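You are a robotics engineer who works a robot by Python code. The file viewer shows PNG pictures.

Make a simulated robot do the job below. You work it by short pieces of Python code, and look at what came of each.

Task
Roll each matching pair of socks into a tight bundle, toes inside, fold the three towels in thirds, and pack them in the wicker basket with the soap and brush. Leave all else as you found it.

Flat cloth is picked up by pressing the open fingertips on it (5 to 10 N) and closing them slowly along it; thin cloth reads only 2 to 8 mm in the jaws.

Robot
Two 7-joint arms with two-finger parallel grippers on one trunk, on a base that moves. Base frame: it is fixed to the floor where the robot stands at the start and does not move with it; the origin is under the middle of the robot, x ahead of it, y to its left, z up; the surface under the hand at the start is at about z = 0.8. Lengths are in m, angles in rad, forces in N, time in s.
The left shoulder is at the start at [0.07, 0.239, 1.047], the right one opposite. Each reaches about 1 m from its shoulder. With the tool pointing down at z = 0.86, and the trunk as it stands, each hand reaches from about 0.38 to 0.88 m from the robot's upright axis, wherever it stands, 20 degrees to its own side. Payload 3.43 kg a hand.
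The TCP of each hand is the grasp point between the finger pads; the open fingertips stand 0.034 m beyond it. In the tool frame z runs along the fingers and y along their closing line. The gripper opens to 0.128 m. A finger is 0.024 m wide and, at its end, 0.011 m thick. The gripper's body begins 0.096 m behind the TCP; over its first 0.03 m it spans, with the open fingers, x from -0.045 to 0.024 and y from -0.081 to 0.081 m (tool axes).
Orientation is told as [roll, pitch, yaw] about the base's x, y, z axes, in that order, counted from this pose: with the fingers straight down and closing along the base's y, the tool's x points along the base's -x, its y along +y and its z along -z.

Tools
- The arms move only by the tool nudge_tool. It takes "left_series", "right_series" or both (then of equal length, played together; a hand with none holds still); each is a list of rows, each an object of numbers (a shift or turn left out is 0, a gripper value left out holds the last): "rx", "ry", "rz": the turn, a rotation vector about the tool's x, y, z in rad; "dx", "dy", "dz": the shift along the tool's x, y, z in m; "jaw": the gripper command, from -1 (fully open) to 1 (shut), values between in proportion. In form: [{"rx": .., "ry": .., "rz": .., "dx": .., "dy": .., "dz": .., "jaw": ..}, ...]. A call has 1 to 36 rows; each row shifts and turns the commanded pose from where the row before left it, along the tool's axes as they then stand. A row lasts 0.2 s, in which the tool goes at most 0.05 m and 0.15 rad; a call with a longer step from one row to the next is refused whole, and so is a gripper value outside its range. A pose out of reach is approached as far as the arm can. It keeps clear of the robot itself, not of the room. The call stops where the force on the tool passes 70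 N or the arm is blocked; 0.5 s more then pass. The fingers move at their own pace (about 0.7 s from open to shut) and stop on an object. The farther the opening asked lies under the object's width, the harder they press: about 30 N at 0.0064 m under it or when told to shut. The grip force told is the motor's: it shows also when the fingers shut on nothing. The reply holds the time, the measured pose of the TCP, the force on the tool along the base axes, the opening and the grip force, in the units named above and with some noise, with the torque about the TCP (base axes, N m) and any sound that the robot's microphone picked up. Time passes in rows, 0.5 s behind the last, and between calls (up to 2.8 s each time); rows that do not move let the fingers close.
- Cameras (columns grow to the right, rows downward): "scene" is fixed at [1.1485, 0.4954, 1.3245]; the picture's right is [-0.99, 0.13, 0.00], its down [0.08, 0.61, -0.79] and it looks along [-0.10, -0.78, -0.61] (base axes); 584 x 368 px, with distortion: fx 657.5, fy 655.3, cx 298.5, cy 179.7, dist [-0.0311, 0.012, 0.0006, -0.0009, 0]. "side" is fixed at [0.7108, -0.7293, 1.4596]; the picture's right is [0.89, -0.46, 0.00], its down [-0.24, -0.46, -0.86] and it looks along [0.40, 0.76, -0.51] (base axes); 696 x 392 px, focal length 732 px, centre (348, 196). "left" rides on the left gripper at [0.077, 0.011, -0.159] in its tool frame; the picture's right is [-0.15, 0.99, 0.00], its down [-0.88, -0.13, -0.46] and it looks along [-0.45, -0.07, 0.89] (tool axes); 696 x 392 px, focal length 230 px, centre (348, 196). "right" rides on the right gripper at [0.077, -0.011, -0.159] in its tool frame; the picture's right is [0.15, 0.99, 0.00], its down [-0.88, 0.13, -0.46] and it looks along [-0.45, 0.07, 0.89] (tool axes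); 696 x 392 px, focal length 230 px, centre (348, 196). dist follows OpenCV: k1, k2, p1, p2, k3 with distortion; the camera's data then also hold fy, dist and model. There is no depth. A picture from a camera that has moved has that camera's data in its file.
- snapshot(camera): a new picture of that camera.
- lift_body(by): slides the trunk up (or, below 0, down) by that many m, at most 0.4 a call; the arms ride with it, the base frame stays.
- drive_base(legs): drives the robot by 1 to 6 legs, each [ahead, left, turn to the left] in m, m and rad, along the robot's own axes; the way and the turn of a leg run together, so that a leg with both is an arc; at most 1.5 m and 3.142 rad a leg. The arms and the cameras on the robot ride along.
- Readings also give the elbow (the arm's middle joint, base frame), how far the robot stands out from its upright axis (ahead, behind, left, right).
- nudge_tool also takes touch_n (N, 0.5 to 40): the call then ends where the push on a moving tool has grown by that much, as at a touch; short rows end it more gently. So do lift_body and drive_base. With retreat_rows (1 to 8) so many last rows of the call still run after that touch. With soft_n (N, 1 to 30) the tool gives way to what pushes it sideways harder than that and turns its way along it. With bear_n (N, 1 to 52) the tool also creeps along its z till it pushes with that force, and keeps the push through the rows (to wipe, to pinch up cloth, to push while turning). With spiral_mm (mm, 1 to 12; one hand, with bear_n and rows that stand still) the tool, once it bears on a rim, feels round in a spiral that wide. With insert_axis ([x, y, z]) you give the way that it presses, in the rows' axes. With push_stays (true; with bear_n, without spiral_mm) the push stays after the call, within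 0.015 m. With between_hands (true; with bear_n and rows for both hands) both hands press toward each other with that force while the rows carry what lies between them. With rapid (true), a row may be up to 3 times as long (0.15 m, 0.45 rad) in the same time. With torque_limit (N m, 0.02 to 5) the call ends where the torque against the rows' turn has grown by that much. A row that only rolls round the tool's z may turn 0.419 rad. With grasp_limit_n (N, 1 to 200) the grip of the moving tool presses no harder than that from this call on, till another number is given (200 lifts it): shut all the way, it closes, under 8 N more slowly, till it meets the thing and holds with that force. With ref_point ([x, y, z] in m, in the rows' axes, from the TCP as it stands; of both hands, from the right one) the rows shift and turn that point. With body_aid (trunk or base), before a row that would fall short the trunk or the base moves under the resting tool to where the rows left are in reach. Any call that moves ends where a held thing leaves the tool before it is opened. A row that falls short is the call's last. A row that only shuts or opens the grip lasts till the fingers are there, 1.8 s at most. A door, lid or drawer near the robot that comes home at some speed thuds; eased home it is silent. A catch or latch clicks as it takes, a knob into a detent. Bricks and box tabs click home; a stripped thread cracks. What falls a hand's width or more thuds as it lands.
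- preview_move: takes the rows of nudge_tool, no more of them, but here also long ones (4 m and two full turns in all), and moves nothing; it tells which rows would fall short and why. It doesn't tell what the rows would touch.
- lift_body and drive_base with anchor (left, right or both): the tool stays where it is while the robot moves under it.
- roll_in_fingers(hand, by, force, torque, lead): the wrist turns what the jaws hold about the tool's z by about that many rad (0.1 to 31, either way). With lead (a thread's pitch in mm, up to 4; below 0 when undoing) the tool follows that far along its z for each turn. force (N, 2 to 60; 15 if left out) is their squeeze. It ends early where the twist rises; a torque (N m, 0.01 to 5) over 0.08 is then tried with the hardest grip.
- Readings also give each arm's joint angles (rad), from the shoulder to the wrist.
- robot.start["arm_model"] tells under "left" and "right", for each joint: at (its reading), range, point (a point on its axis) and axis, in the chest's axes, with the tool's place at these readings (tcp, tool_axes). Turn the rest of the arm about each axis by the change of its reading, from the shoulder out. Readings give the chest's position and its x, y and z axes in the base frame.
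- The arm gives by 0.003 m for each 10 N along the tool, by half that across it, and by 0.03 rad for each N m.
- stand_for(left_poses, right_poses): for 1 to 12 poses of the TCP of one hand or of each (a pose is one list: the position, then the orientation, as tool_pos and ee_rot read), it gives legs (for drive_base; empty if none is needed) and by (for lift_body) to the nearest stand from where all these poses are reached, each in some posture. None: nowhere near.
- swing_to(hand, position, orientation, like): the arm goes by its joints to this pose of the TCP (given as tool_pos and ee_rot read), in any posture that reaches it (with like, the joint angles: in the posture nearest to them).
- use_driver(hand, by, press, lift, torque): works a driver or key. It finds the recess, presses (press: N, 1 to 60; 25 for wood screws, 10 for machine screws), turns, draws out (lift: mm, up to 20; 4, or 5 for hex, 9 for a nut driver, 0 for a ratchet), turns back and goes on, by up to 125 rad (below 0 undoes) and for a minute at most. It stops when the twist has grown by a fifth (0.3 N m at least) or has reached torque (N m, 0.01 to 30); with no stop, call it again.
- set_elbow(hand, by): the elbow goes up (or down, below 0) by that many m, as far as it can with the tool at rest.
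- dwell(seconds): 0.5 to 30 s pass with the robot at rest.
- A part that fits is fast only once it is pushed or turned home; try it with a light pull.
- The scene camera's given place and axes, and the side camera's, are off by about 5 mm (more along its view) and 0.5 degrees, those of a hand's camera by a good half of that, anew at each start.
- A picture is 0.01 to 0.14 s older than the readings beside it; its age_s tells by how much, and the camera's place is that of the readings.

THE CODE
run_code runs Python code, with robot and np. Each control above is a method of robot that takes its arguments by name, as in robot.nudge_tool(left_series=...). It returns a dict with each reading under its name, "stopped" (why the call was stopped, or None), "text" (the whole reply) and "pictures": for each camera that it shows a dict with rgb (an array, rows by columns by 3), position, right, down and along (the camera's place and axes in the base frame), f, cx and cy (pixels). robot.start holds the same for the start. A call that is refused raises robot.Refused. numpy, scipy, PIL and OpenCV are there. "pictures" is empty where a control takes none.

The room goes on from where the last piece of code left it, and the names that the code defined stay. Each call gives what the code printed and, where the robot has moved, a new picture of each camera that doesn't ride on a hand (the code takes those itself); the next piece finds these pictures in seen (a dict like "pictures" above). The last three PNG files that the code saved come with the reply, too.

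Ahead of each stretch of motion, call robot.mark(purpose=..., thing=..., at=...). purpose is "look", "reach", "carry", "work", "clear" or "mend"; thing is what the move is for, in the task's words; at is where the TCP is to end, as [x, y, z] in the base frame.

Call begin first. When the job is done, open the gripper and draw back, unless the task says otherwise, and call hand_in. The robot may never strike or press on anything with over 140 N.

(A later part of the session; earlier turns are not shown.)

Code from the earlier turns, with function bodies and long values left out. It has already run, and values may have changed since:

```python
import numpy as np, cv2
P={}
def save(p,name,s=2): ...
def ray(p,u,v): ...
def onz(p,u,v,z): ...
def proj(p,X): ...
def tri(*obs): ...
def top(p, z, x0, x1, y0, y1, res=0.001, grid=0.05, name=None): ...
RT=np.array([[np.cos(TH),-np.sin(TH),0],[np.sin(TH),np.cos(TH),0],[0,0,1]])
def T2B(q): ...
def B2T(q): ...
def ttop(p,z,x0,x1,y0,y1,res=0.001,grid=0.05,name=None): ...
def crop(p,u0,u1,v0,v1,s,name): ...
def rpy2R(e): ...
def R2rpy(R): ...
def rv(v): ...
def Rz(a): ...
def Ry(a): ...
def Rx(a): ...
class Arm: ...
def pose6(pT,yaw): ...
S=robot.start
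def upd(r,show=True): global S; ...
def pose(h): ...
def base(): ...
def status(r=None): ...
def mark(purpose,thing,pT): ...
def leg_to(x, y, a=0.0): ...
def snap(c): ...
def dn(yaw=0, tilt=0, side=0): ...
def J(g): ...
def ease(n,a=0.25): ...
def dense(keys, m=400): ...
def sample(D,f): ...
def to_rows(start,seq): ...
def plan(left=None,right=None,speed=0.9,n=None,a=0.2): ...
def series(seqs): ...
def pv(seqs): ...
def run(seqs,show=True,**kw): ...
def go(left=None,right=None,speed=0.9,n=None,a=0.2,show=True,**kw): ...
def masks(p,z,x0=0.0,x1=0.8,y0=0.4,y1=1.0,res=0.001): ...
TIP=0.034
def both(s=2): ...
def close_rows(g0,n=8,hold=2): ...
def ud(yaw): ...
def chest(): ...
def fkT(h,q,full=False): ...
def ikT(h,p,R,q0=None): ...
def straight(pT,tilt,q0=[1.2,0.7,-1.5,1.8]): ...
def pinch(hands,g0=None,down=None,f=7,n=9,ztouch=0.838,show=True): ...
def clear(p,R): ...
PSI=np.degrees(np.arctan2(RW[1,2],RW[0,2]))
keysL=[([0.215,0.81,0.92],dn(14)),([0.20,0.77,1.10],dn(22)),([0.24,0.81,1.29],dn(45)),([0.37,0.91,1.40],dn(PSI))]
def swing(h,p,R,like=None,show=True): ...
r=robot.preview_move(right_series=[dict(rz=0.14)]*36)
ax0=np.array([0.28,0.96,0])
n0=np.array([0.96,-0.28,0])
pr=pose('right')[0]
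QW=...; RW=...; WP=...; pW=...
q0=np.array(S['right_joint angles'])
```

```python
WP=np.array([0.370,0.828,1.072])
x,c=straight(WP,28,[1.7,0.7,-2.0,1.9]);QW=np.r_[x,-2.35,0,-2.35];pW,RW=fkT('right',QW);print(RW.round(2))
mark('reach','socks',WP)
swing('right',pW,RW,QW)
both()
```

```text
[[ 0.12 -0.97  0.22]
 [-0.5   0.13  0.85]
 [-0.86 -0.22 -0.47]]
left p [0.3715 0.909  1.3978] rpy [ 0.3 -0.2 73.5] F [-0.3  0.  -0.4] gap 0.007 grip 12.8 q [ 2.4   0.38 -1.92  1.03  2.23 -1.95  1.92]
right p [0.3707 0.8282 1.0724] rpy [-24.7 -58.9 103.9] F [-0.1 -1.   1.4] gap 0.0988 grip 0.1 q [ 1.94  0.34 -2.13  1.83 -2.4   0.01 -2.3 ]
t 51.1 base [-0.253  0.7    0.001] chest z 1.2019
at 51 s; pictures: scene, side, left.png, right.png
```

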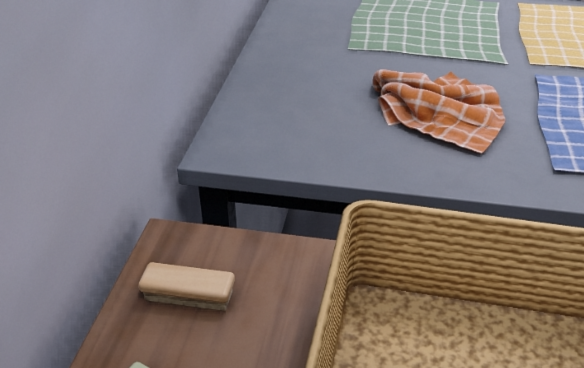

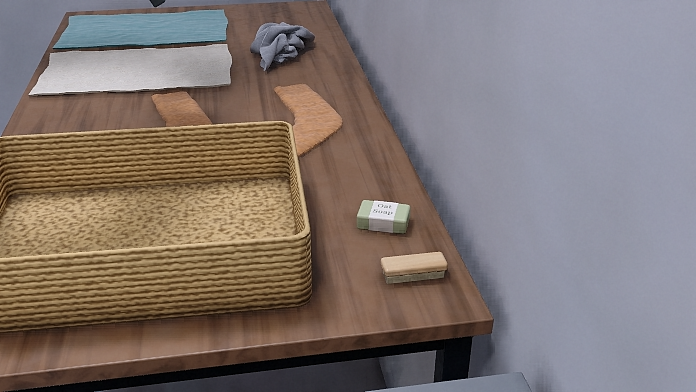

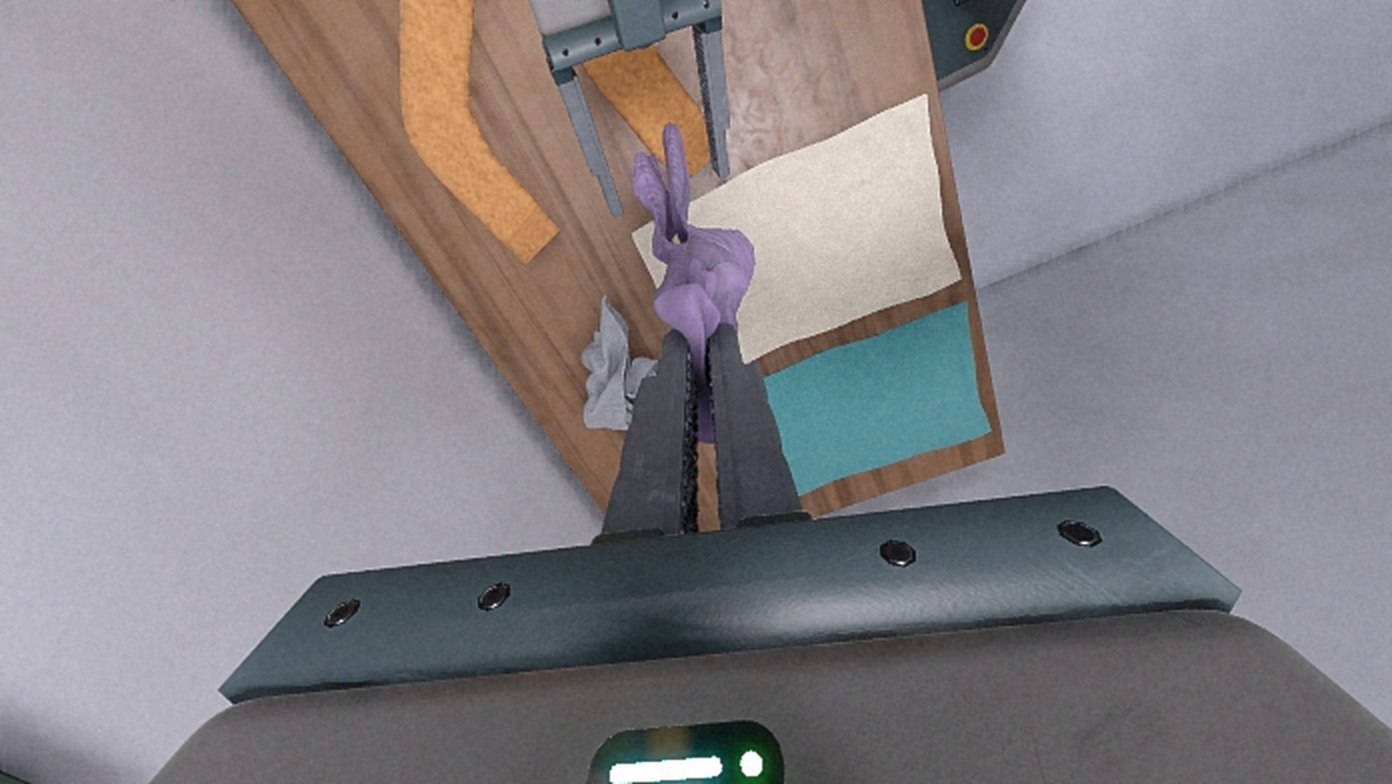

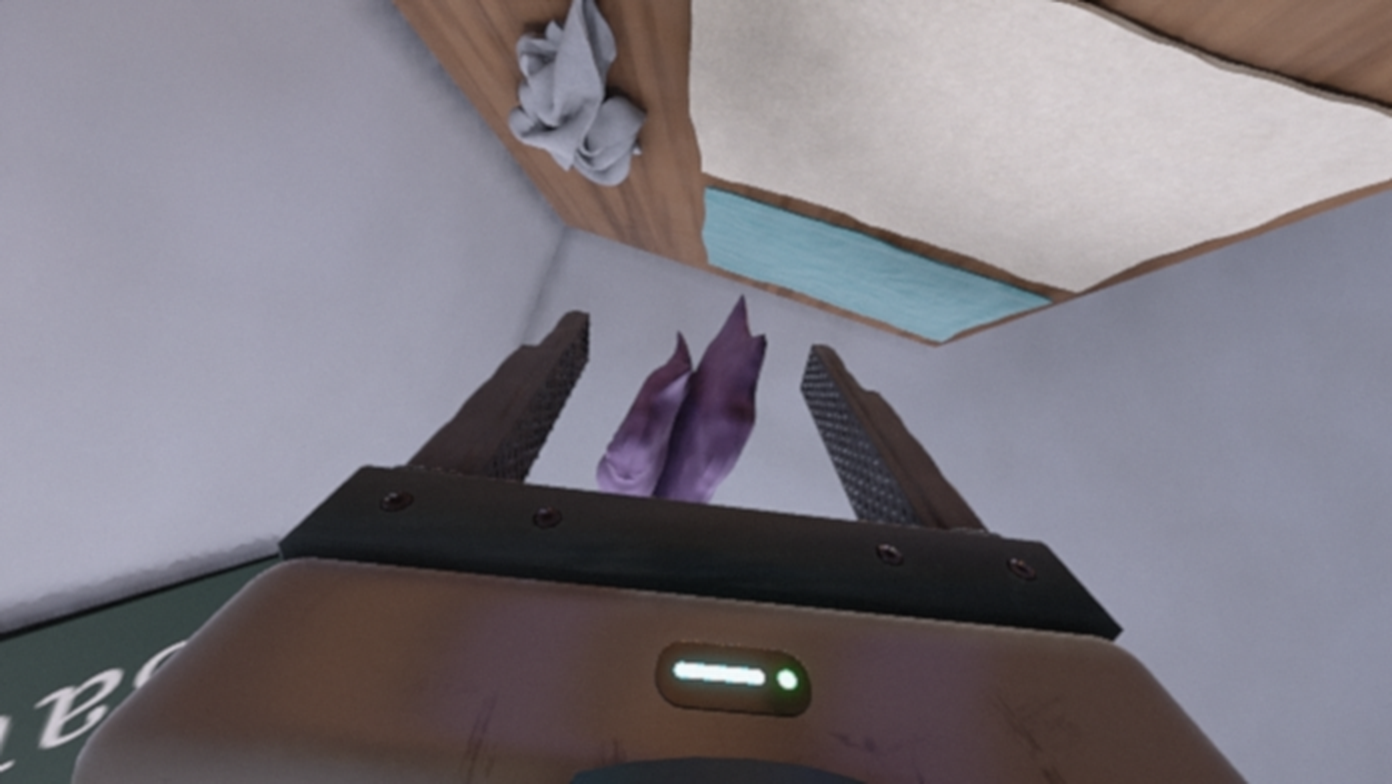

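```python
def camrel(h):
    p,R=pose(h);c=P[h];RB=RT@R
    return dict(o=RB.T@(c['position']-T2B(p)),right=RB.T@c['right'],down=RB.T@c['down'],along=RB.T@c['along'])
CR={h:camrel(h) for h in('left','right')}
def vcam(h,p,R):
    RB=RT@R;c=CR[h]
    return dict(position=T2B(p)+RB@c['o'],right=RB@c['right'],down=RB@c['down'],along=RB@c['along'],f=230.1,cx=348.,cy=196.)
old=vcam('right',[0.3309,0.7197,1.01],rpy2R(np.radians([-69.8,-59.6,146.1])))
pr,Rr=pose('right')
for a,b in[((660,348),(742,296)),((622,350),(680,332)),((648,362),(765,336))]:
    X,e=tri((old,a[0]/2,a[1]/2),(P['right'],b[0]/2,b[1]/2));X=B2T(X);print(X.round(3),'tool',(Rr.T@(X-pr)).round(3),e,proj(P['left'],T2B(X))*2)
print('left tip in tool',Rr.T@(pose('left')[0]-[0,0,0.034]-pr))
```

```text
[0.366 0.846 1.029] tool [0.028 0.016 0.034] [array([-0.3, -0.2]), array([0.4, 0.3])] [673.72969429 174.94417015]
[0.388 0.862 1.05 ] tool [ 0.005 -0.008  0.043] [array([-0.1, -0.1]), array([0.1, 0.1])] [660.16783643 201.97071277]
[0.358 0.836 1.042] tool [0.021 0.02  0.018] [array([3.1, 4.6]), array([-7. , -5.5])] [675.56280979 162.10058879]
left tip in tool [-0.28990838 -0.05327701 -0.0674711 ]
at 51 s; pictures: none, as the robot has not moved
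```

```python
pl,Rl=pose('left');d=Rr@np.array([0.018,-0.003,-0.013])
mark('reach','socks',pr)
sq={'left':[(pl+d*w,Rl,None) for w in(0.3,0.7,1,1,1,1,1)],'right':[(pr,Rr,g) for g in(0.08,0.06,0.045,0.02,0,0,0)]}
run(sq)
both()
print(robot.preview_move(right_series=[dict(rz=0.4)]*26)['text'])
```

```text
> left joints allow a turn about the tool's z of: [4.887, -1.222]
  > right joints allow a turn about the tool's z of: [6.283, -1.047]
left p [0.3733 0.8881 1.3885] rpy [ 0.3 -0.2 73.5] F [-0.2  0.  -0.6] gap 0.007 grip 13.2 q [ 2.38  0.36 -1.91  1.05  2.23 -1.92  1.96]
right p [0.3704 0.828  1.0724] rpy [-25.3 -58.8 104.4] F [0.1 0.3 1.8] gap 0.0042 grip 30.0 q [ 1.94  0.35 -2.12  1.83 -2.4   0.01 -2.31]
t 58.8 base [-0.253  0.7    0.001] chest z 1.2019
every row is in reach
at 59 s; pictures: scene, side, left.png, right.png
```

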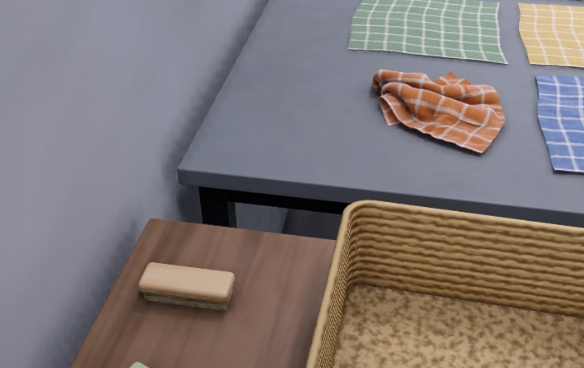

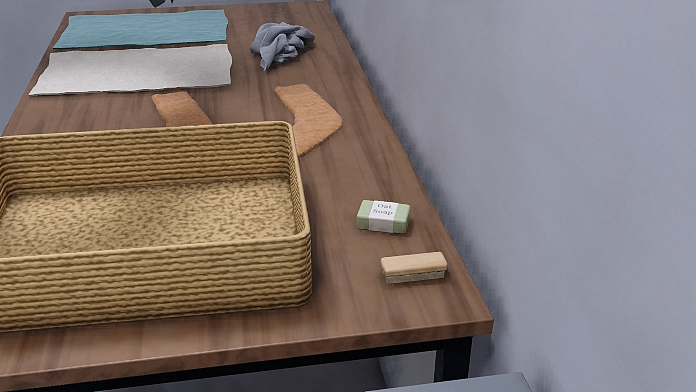

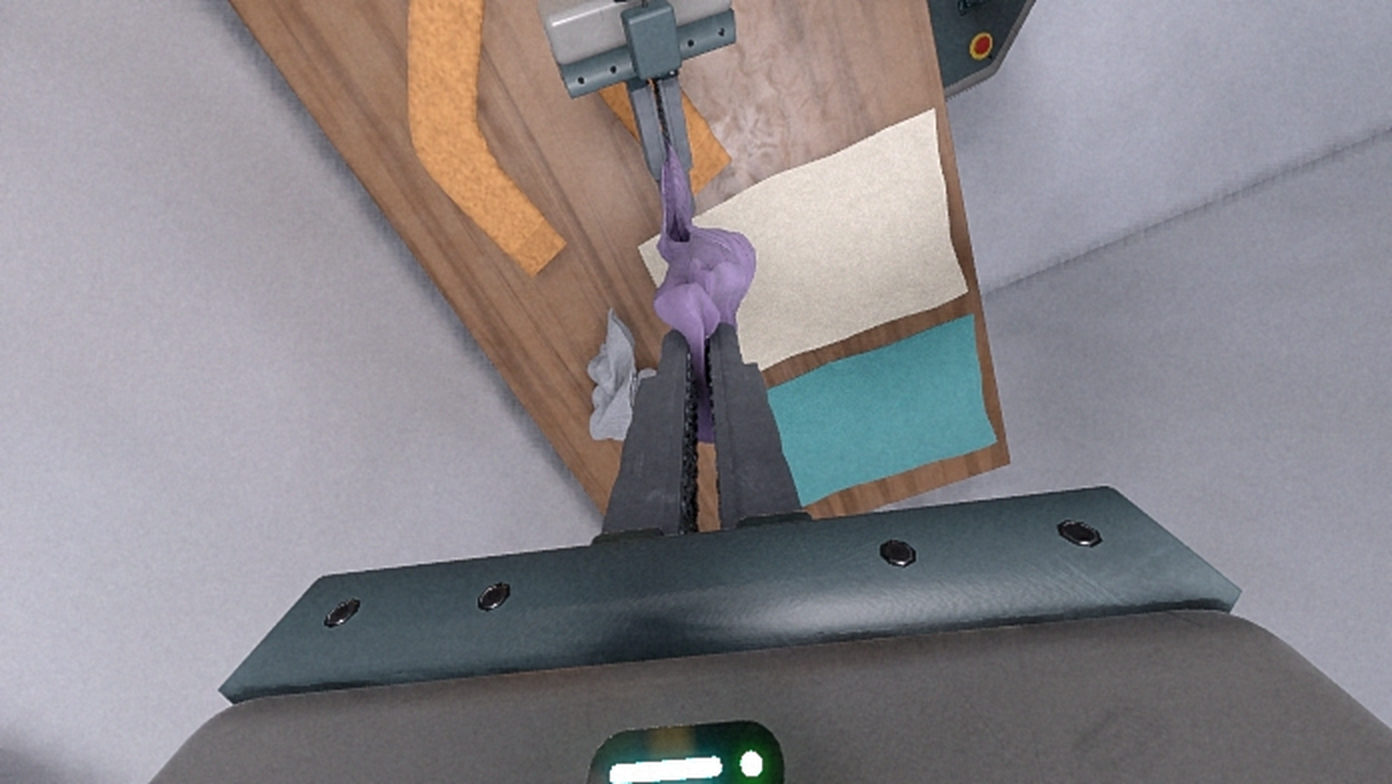

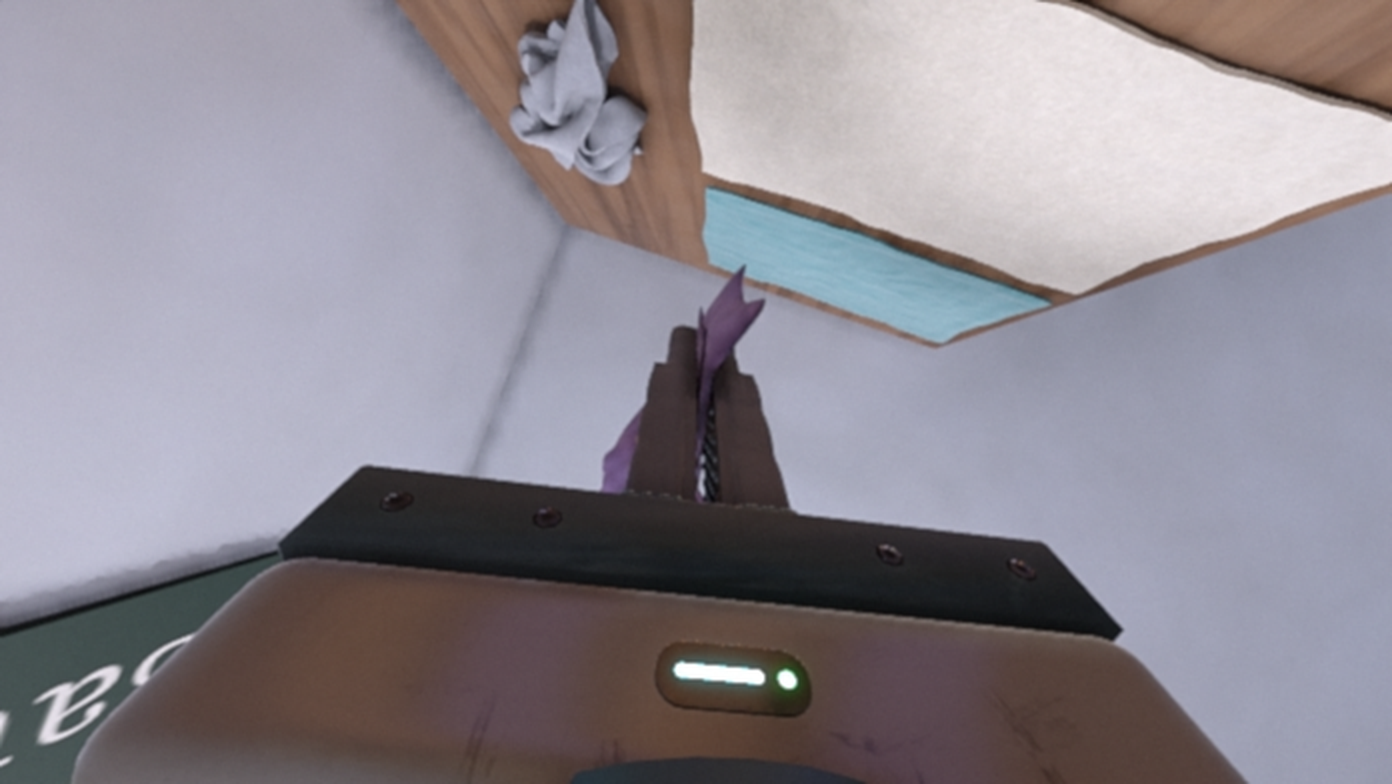

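```python
def axframe(R):
    a=R[:,2];u=np.array([0,0,1.])-a*a[2];u/=np.linalg.norm(u);n=np.cross(a,u)  # n: away from the robot
    return a,u,n
def rollang(R):
    a,u,n=axframe(R);x=-R[:,0];return np.arctan2(x@n,x@u)
def cons(t): return np.interp(t,[-1,0,np.pi/2,np.pi,2*np.pi,3*np.pi,4*np.pi],[0,0,0.013,0.048,0.115,0.196,0.285])
def rel():
    pr,Rr=pose('right');pl,Rl=pose('left');a,u,n=axframe(Rr);d=pl+TIP*Rl[:,2]-pr
    return np.array([d@u,d@n,d@a]).round(4)
pr,Rr=pose('right');pl,Rl=pose('left');print(rel(),rollang(Rr),axframe(Rr))
q0=np.array(S['right_joint angles']);q0[5]=0
x,c=straight(np.array([0.34,0.76,1.03]),10)
def wind1(dth,x,N=24):
    q0=np.array(S['right_joint angles']);q1=np.r_[x,q0[4]+dth/2,0,q0[6]+dth/2]
    pr,Rr=pose('right');pf,Rf=fkT('right',q0);dp=pr-pf;dR=Rf.T@Rr
    out=[]
    for f in ease(N,0.12):
        p,R=fkT('right',q0+f*(q1-q0));out.append((p+dp,R@dR,None))
    return out
seqR=wind1(2.65,x,26)
th=np.unwrap([rollang(Rr)]+[rollang(s[1]) for s in seqR])[1:];print(th.round(2))
r0=rel()
def leftpose(p,R,t,D0=0.286,ext=0):
    a,u,n=axframe(R)
    D=np.interp(t,[-0.3,1.5],[r0[0],D0])-cons(t)+ext
    lat=np.interp(t,[-0.3,2.0],[r0[1],0.015]);z=np.interp(t,[-0.3,3.2,7,10.9],[r0[2],-0.062,-0.04,-0.012])
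    RL=dn(np.degrees(np.arctan2(a[1],a[0])))
    return p+D*u+lat*n+z*a-TIP*RL[:,2],RL,None
seqL=[leftpose(p,R,t) for (p,R,_),t in zip(seqR,th)]
ser=series({'left':seqL,'right':seqR})
print(max(np.linalg.norm([r['rx'],r['ry'],r['rz']]) for r in ser['right_series']),ser['left_series'][0],seqL[-1][0])
pv({'left':seqL,'right':seqR})
print(robot.preview_move(right_series=ser['right_series']+[dict(rz=0.76)]*10)['text'])
```

```text
[ 0.2769 -0.0125 -0.08  ] -0.25362021140655144 (array([ 0.22199925,  0.85514949, -0.46843962]), array([0.11770659, 0.45341023, 0.88349551]), array([ 9.67916056e-01, -2.51273772e-01,  1.38777878e-17]))
[-0.23 -0.16 -0.05  0.1   0.24  0.38  0.52  0.66  0.8   0.94  1.07  1.21
  1.35  1.48  1.62  1.75  1.89  2.02  2.16  2.29  2.42  2.56  2.69  2.79
  2.86  2.88]
0.13905313725578397 {'dx': 0.0002757600473240097, 'dy': -0.00017237179188407407, 'dz': 0.00013938783049564893, 'rx': 0.004946192250516679, 'ry': 0.003088475421452071, 'rz': -0.035511283657613274} [0.35270993 0.7360427  1.31106304]
preview 26 rows: every row is in reach
every row is in reach
at 59 s; pictures: scene, side
```

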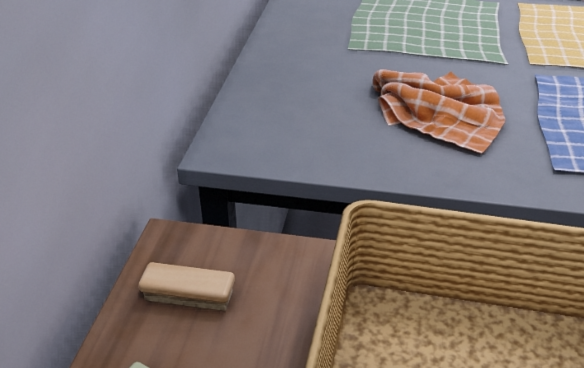

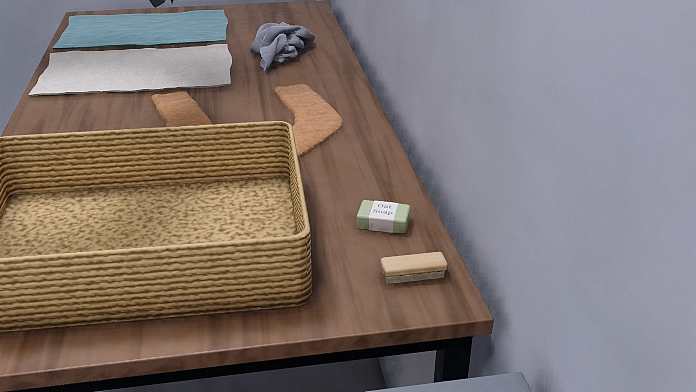

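```python
mark('work','socks',seqR[-1][0])
run({'left':seqL+[seqL[-1]]*2,'right':seqR+[seqR[-1]]*2})
print(rel(),rollang(pose('right')[1]))
both()
```

```text
> left joints allow a turn about the tool's z of: [5.411, -1.047]
  > right joints allow a turn about the tool's z of: [6.283, -2.618]
left p [0.3538 0.7351 1.3113] rpy [ 0.2  0.1 76.2] F [-0.6  0.2 -1.4] gap 0.007 grip 13.1 q [ 2.33  0.2  -1.9   1.23  2.31 -1.69  2.28]
right p [0.3431 0.7603 1.0252] rpy [ 55.7  72.2 -47.5] F [ 0.5 -0.5  3.7] gap 0.0044 grip 30.5 q [ 1.62  0.6  -2.03  1.96 -1.47 -0.24 -0.48]
t 65.6 base [-0.253  0.7    0.001] chest z 1.2021
[ 0.2446  0.0164 -0.0649] 2.882247315530394
at 66 s; pictures: scene, side, left.png, right.png
```

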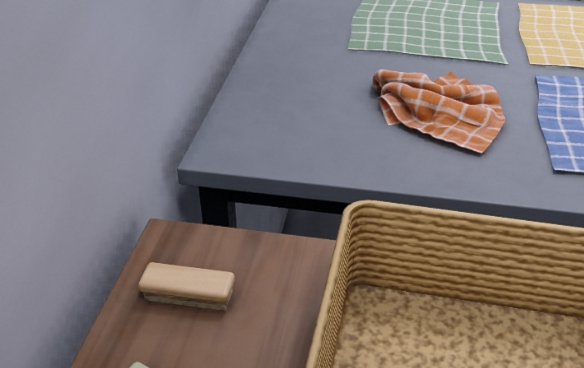

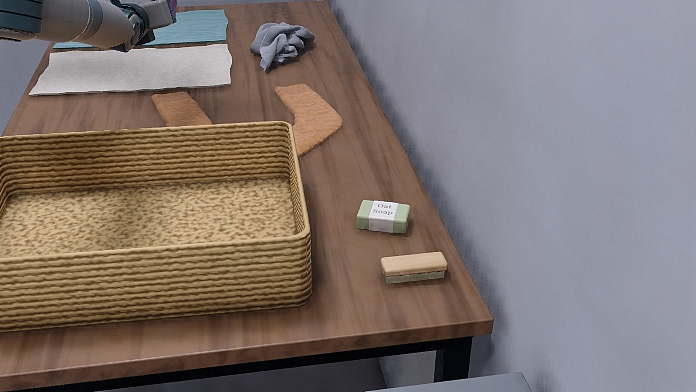

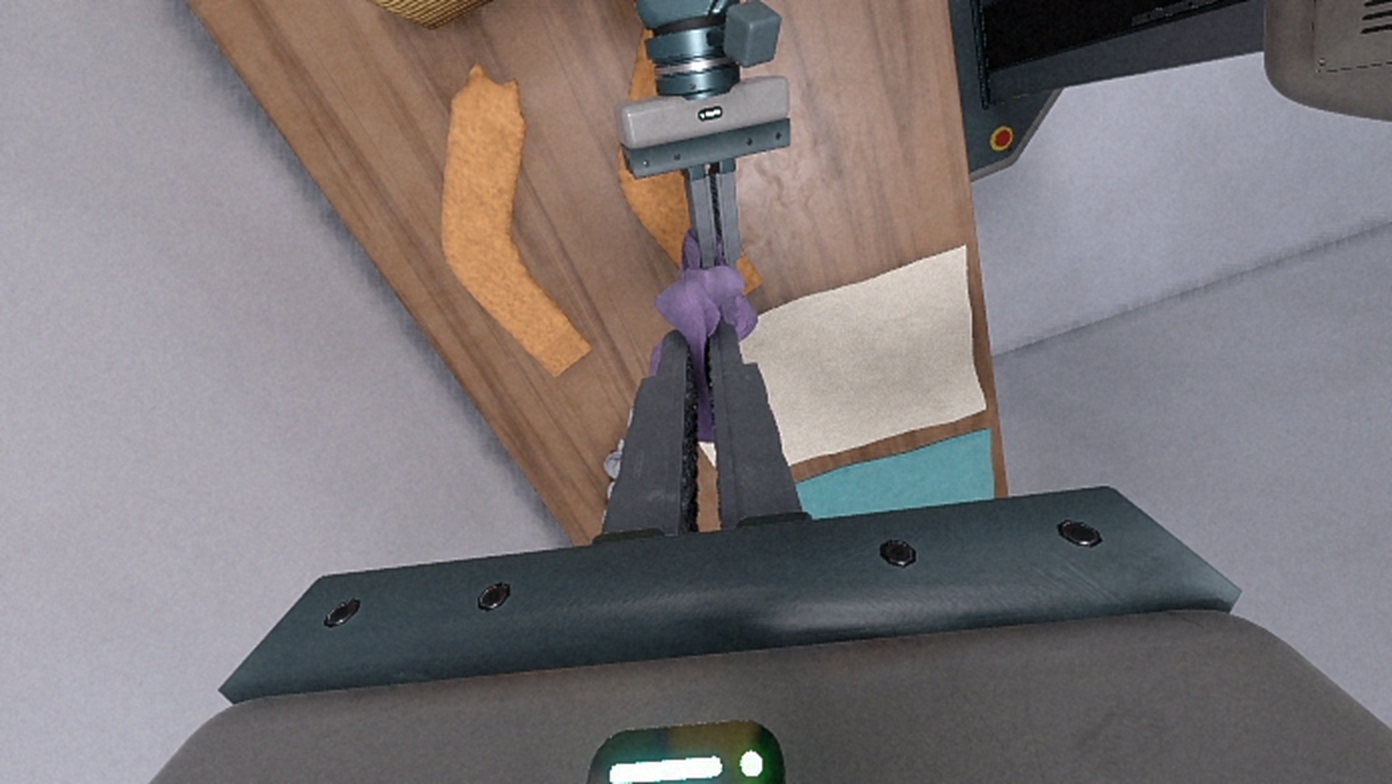

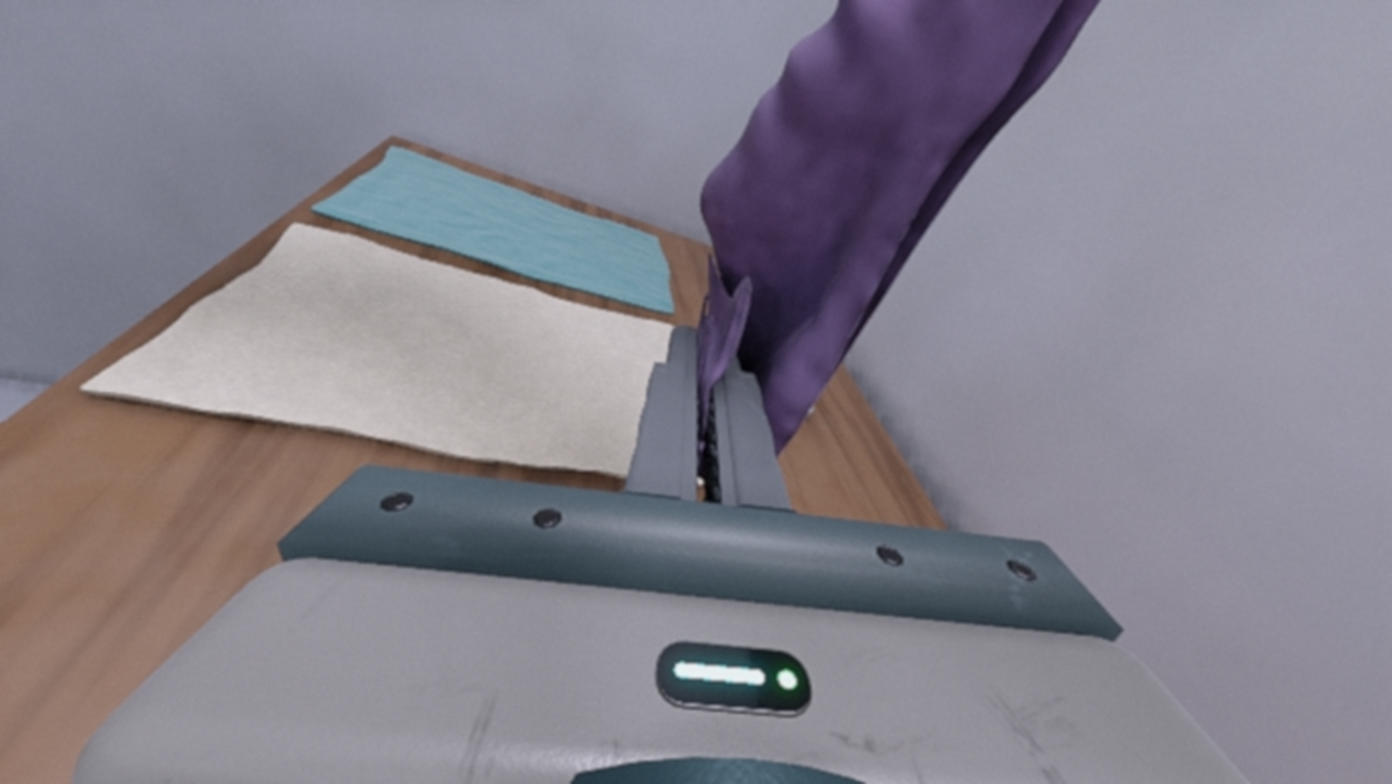

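```python
def toolray(h,u,v,cam=None):
    p,R=pose(h);o,d=ray(P[cam or h],u/2,v/2);return R.T@(B2T(o)-p),R.T@(RT.T@d)
def onplane(o,d,i,val): return (o+d*(val-o[i])/d[i]).round(4)
o,d=toolray('right',780,452);print([onplane(o,d,1,y) for y in(0.02,0.023,0.026)])
o,d=toolray('right',692,232,'left');print([onplane(o,d,0,x) for x in(-0.01,0.01,0.03)])
for uv in[(745,375),(735,350),(790,510),(655,365),(672,330),(628,490)]:
    o,d=toolray('right',*uv);print(uv,onplane(o,d,0,0.012))
# trunk and column
for uv in[(1265,60),(1300,108),(1392,120)]:
    print(uv,[(B2T(onz(P['left'],uv[0]/2,uv[1]/2,z))-np.r_[base()[:2],0]).round(3) for z in(0.8,0.9,1.0)])
for uv in[(985,105),(1265,20),(975,0)]:
    print(uv,[(B2T(onz(P['left'],uv[0]/2,uv[1]/2,z))-np.r_[base()[:2],0]).round(3) for z in(0.25,0.35,0.8)])
for n in(16,19):
    print(robot.preview_move(right_series=[dict(rz=0.4)]*n)['text'])
```

```text
[array([ 0.0122,  0.02  , -0.0585]), array([ 0.006,  0.023, -0.049]), array([-0.0001,  0.026 , -0.0396])]
[array([-0.01  ,  0.0155, -0.0384]), array([ 0.01  ,  0.0202, -0.0449]), array([ 0.03  ,  0.025 , -0.0514])]
(745, 375) [ 0.012   0.0151 -0.0121]
(735, 350) [0.012  0.0133 0.0106]
(790, 510) [ 0.012   0.0186 -0.0807]
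(655, 365) [ 0.012  -0.0164 -0.014 ]
(672, 330) [ 0.012  -0.0123  0.0233]
(628, 490) [ 0.012  -0.0168 -0.0804]
(1265, 60) [array([-0.092,  0.124,  0.8  ]), array([0.008, 0.1  , 0.9  ]), array([0.108, 0.076, 1.   ])]
(1300, 108) [array([-0.14 ,  0.196,  0.8  ]), array([-0.033,  0.161,  0.9  ]), array([0.075, 0.127, 1.   ])]
(1392, 120) [array([-0.249,  0.254,  0.8  ]), array([-0.126,  0.211,  0.9  ]), array([-0.002,  0.168,  1.   ])]
(985, 105) [array([-0.068,  0.111,  0.25 ]), array([-0.015,  0.099,  0.35 ]), array([0.223, 0.045, 0.8  ])]
(1265, 20) [array([-0.633,  0.176,  0.25 ]), array([-0.534,  0.159,  0.35 ]), array([-0.087,  0.08 ,  0.8  ])]
(975, 0) [array([-0.07 , -0.089,  0.25 ]), array([-0.017, -0.084,  0.35 ]), array([ 0.222, -0.065,  0.8  ])]
every row is in reach
every row is in reach
at 66 s; pictures: scene, side
```

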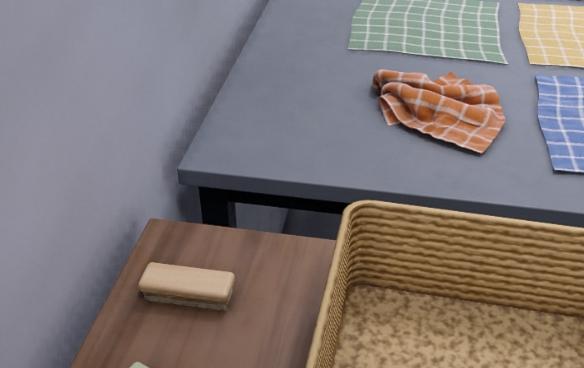

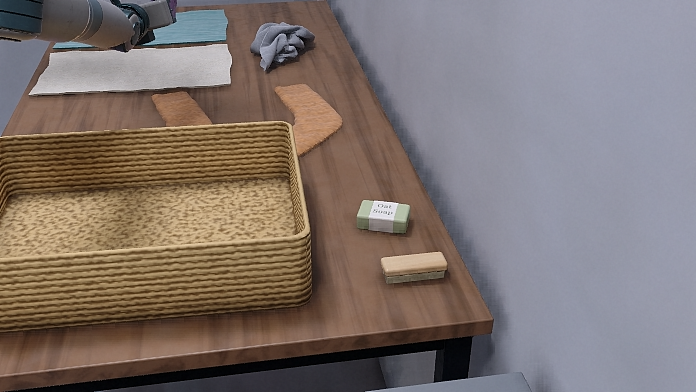

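```python
TH_NOW=2.882
def wind2(t0,t1,ext0,ext1,step=0.26):
    pr,Rr=pose('right');N=int(np.ceil((t1-t0)/step/0.88));f=ease(N,0.12);ts=t0+(t1-t0)*f
    seqL=[leftpose(pr,Rr,t,ext=ext0+(ext1-ext0)*k) for t,k in zip(ts,f)]
    rowsL=to_rows(pose('left'),seqL)+[{'dx':0.0}]*2
    rowsR=[dict(rz=float(d)) for d in np.diff(np.r_[t0,ts])]+[{'rz':0.0}]*2
    return rowsL,rowsR
rl,rr=wind2(2.882,6.6,0,-0.005)
print(robot.preview_move(left_series=rl,right_series=rr)['text'])
mark('work','socks',pose('right')[0])
upd(robot.nudge_tool(left_series=rl,right_series=rr))
print(rel(),rollang(pose('right')[1]))
both()
```

```text
every row is in reach
  > left joints allow a turn about the tool's z of: [5.411, -1.047]
  > right joints allow a turn about the tool's z of: [4.189, -6.283]
left p [0.3536 0.743  1.2227] rpy [-0.2 -0.1 75.2] F [-0.3 -0.1 -1.3] gap 0.007 grip 13.3 q [ 2.25  0.27 -1.94  1.45  2.23 -1.52  2.35]
right p [0.3424 0.7607 1.0255] rpy [ 60.3 -69.5  13.7] F [ 0.3 -0.3  2.9] gap 0.0044 grip 29.9 q [ 1.4   0.66 -1.71  1.96 -0.35 -0.02  2.01]
t 70.4 base [-0.253  0.7    0.001] chest z 1.202
[ 0.1582  0.0154 -0.0424] 0.31395281469927
at 70 s; pictures: scene, side, left.png, right.png
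```

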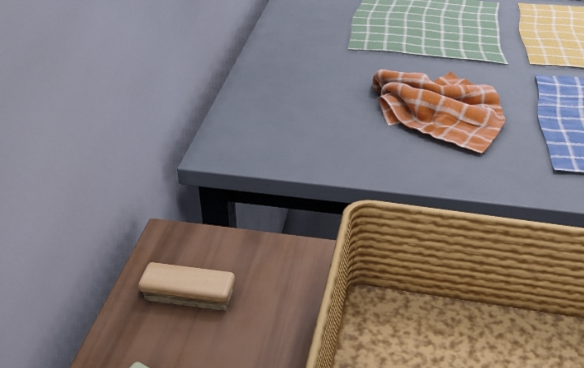

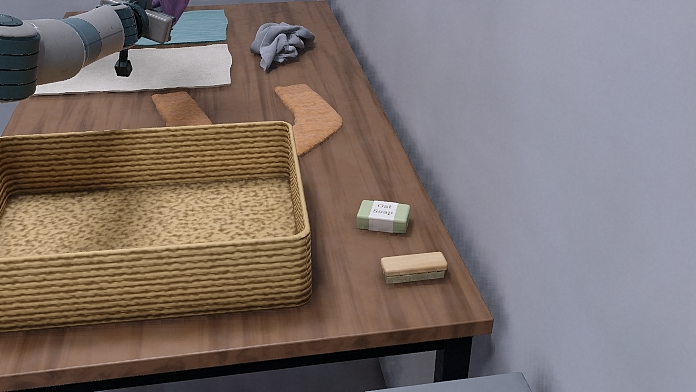

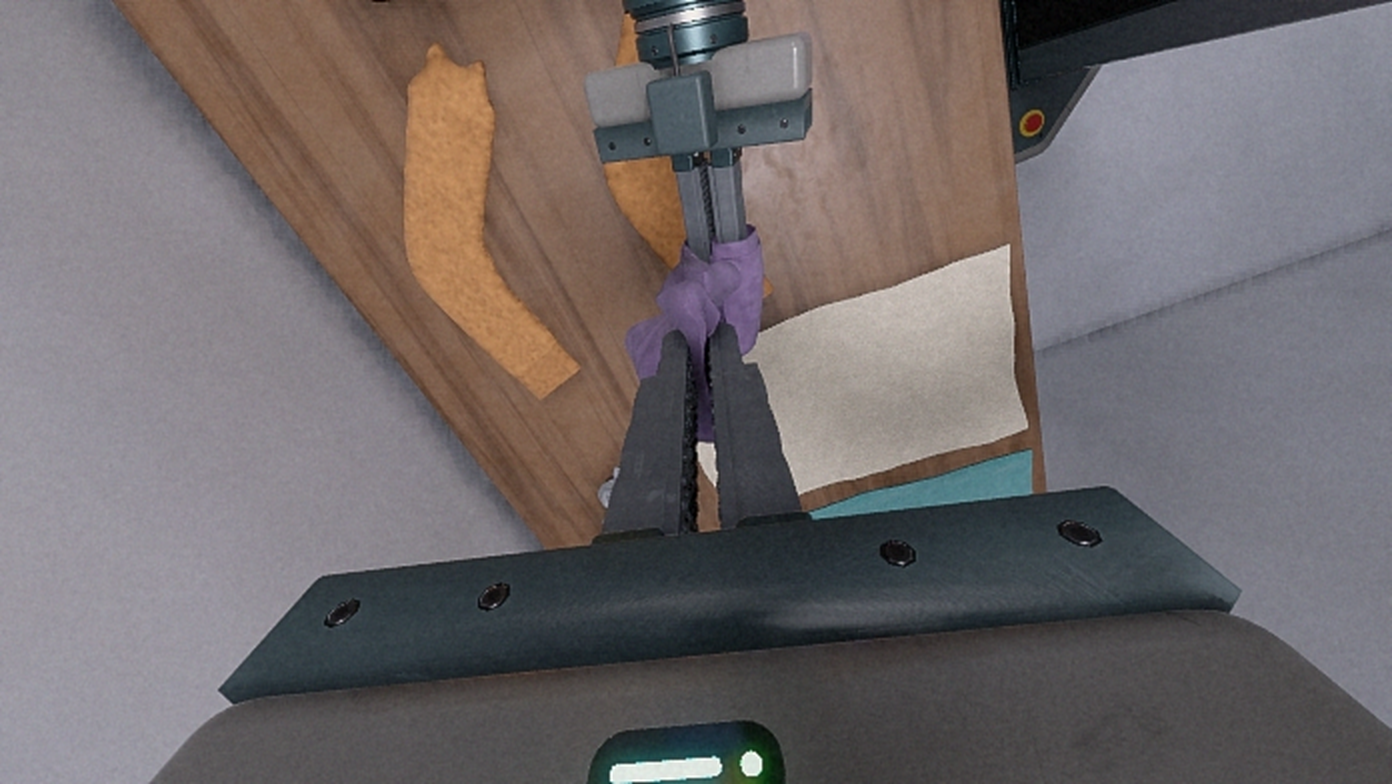

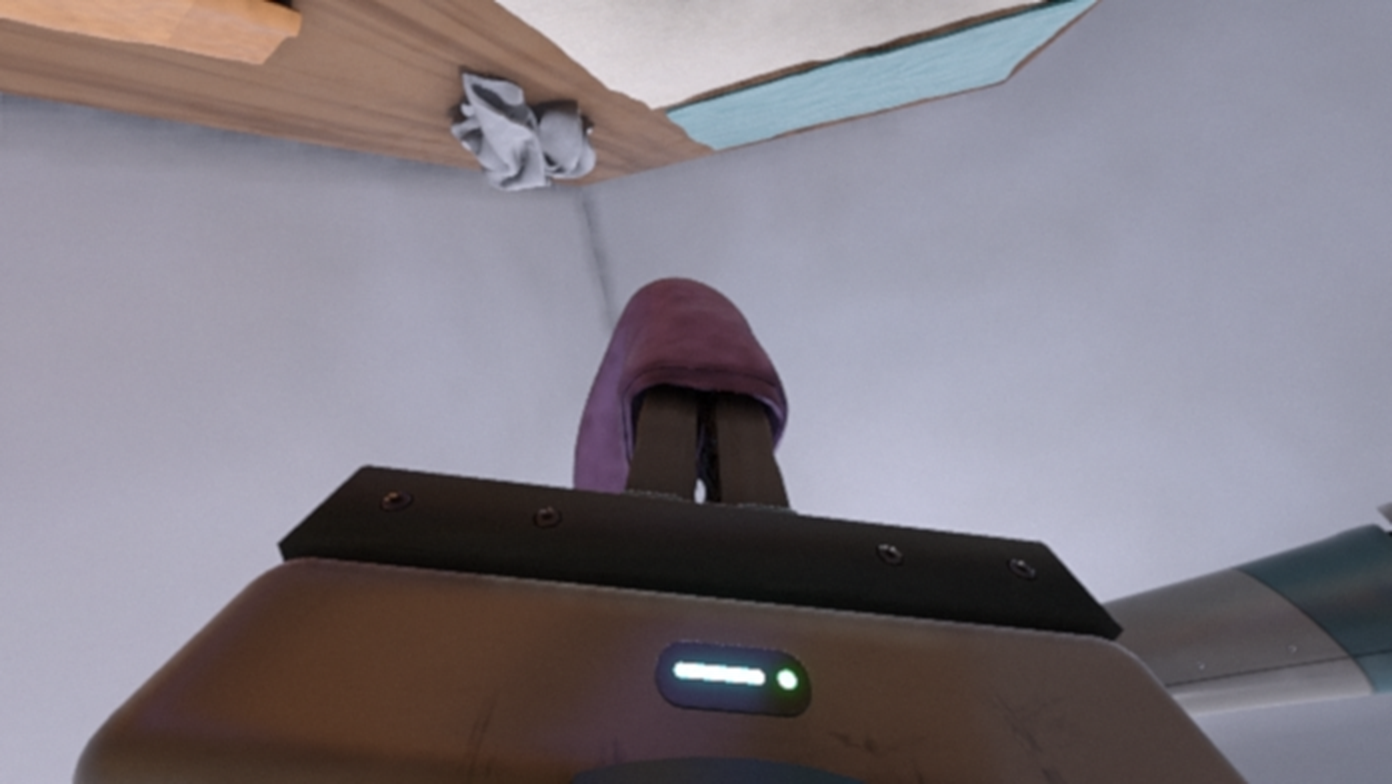

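```python
rl,rr=wind2(6.6,10.6,-0.005,-0.005)
print(robot.preview_move(left_series=rl,right_series=rr)['text'])
mark('work','socks',pose('right')[0])
upd(robot.nudge_tool(left_series=rl,right_series=rr))
print(rel(),rollang(pose('right')[1]))
both()
```

```text
every row is in reach
  > left joints allow a turn about the tool's z of: [5.585, -0.873]
  > right joints allow a turn about the tool's z of: [0.175, -6.283]
left p [0.3565 0.752  1.1127] rpy [-0.2 -0.1 75.6] F [-0.3 -0.7 -1.5] gap 0.007 grip 13.3 q [ 2.14  0.3  -2.01  1.61  2.11 -1.33  2.44]
right p [0.3422 0.7605 1.0254] rpy [-79.2  22.4 169.8] F [0.6 0.4 3.2] gap 0.0042 grip 30.1 q [ 1.4   0.66 -1.72  1.96  2.63  0.02  3.03]
t 74.4 base [-0.253  0.7    0.001] chest z 1.201
[ 0.0517  0.016  -0.0138] -1.96815375986138
at 76 s; pictures: scene, side, left.png, right.png
```

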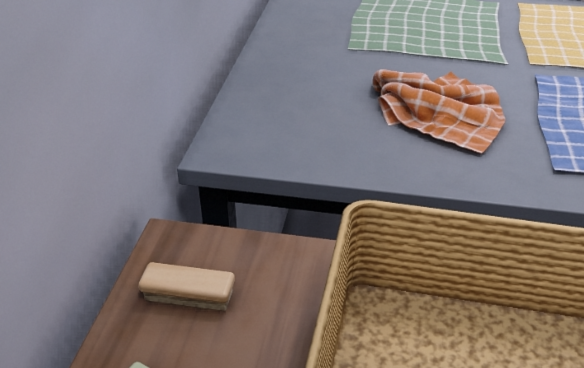

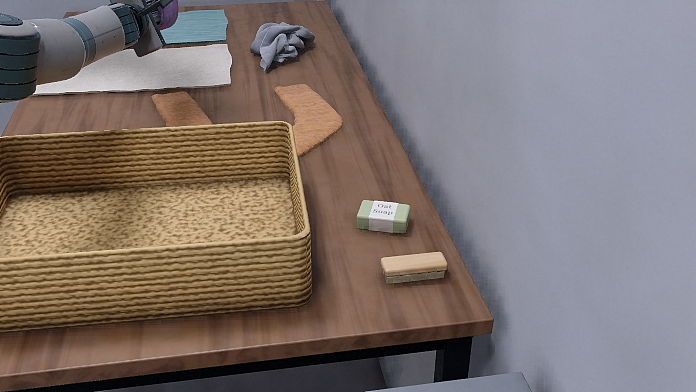

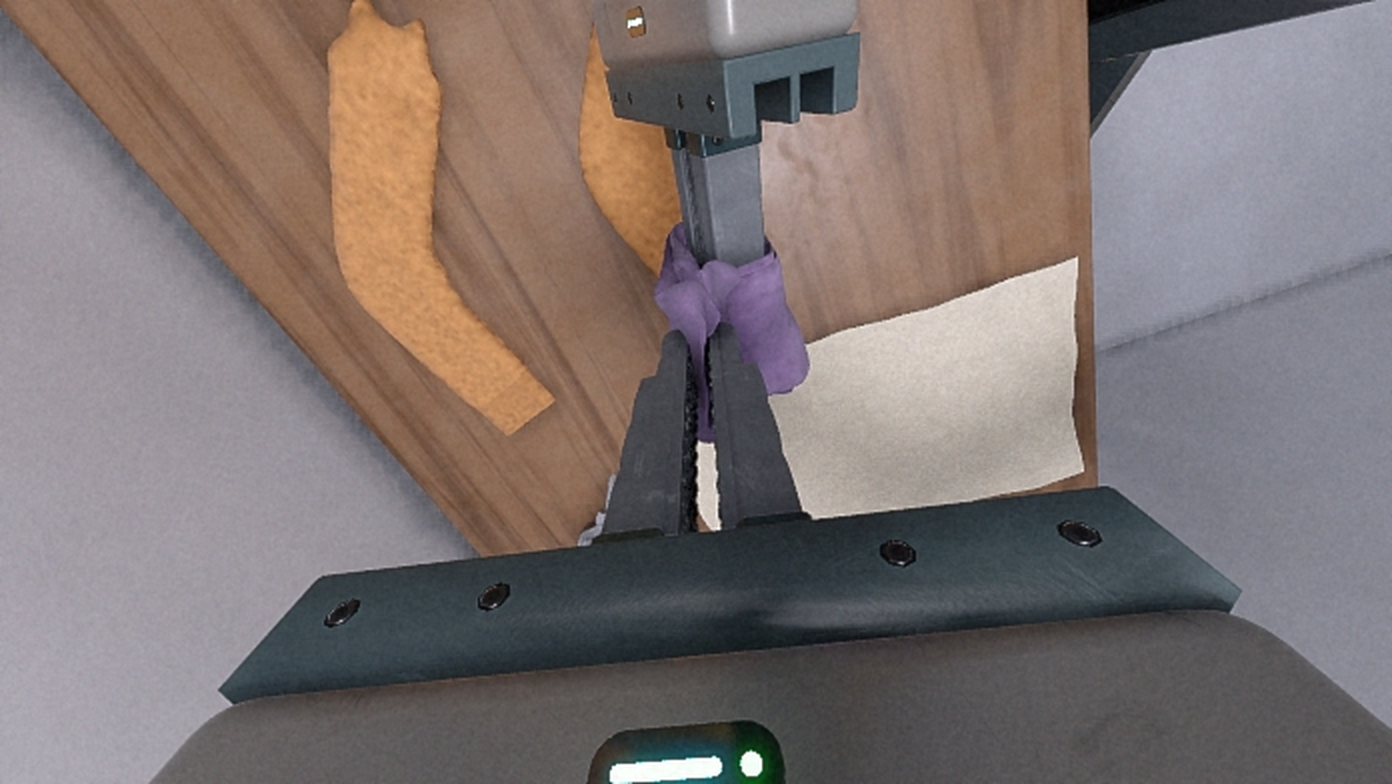

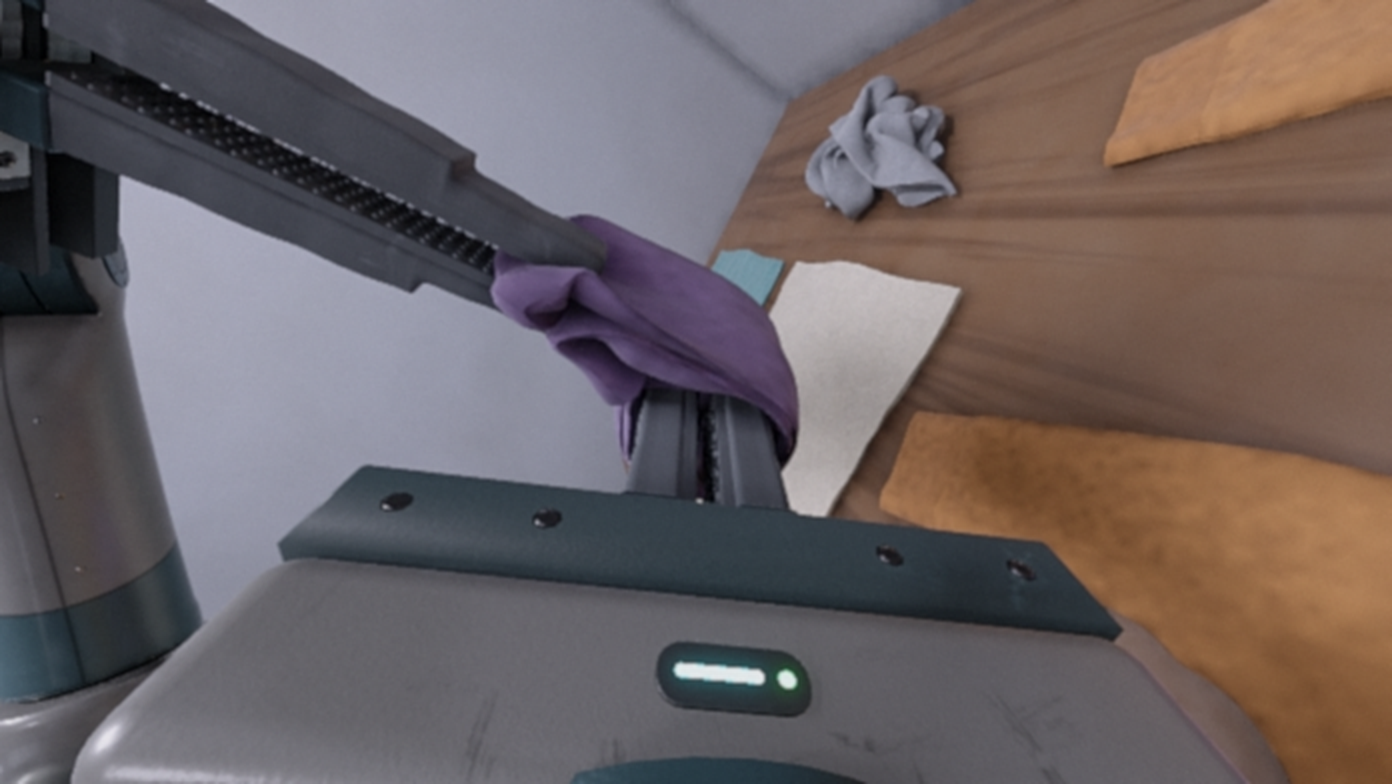

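```python
def orbit(p,R,uu,nn,aa,tilt,g=None):
    # left pose: tip at (uu,nn,aa) in the roll's frame, leaning by tilt degrees toward the robot
    a,u,n=axframe(R);RL=rv(-np.radians(tilt)*a)@dn(np.degrees(np.arctan2(a[1],a[0])),-np.degrees(np.arcsin(-a[2])))
    return (p+uu*u+nn*n+aa*a-TIP*RL[:,2],RL,g)
pr,Rr=pose('right')
def rot2(uu,nn,b): return uu*np.cos(b)+nn*np.sin(b),nn*np.cos(b)-uu*np.sin(b)
keysL=[orbit(pr,Rr,*rot2(0.049,0.0,0.1),-0.008,22),orbit(pr,Rr,*rot2(0.039,-0.016,0.3),-0.002,52)]
sq=plan(left=keysL,right=[(pr,Rr@Rz(-0.3))],speed=0.7);pv(sq)
print(ikT('left',*keysL[-1][:2]))
mark('work','socks',keysL[-1][0])
run(sq);print(rel())
both()
```

```text
preview 12 rows: every row is in reach
(array([ 1.13292845,  0.55679364, -0.96032942,  2.48327   ,  0.69874013,
       -1.78287987,  2.8768002 ]), np.float64(0.008633407695341867))
  > left joints allow a turn about the tool's z of: [6.283, -0.349]
  > right joints allow a turn about the tool's z of: [0.524, -6.283]
left p [0.2946 0.7798 1.08  ] rpy [-52.3  10.3  75.8] F [ 4.3 -2.7 -1.2] gap 0.0068 grip 12.3 q [ 1.23  0.61 -1.09  2.52  0.69 -1.72  3.  ]
right p [0.3402 0.7624 1.0238] rpy [-76.9  39.2 174.2] F [-6.4  4.6  1.9] gap 0.0042 grip 30.0 q [ 1.4   0.65 -1.72  1.96  2.41  0.02  2.95]
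t 79.9 base [-0.253  0.7    0.001] chest z 1.2034
[ 0.0355 -0.0216 -0.0043]
at 82 s; pictures: scene, side, left.png, right.png
```

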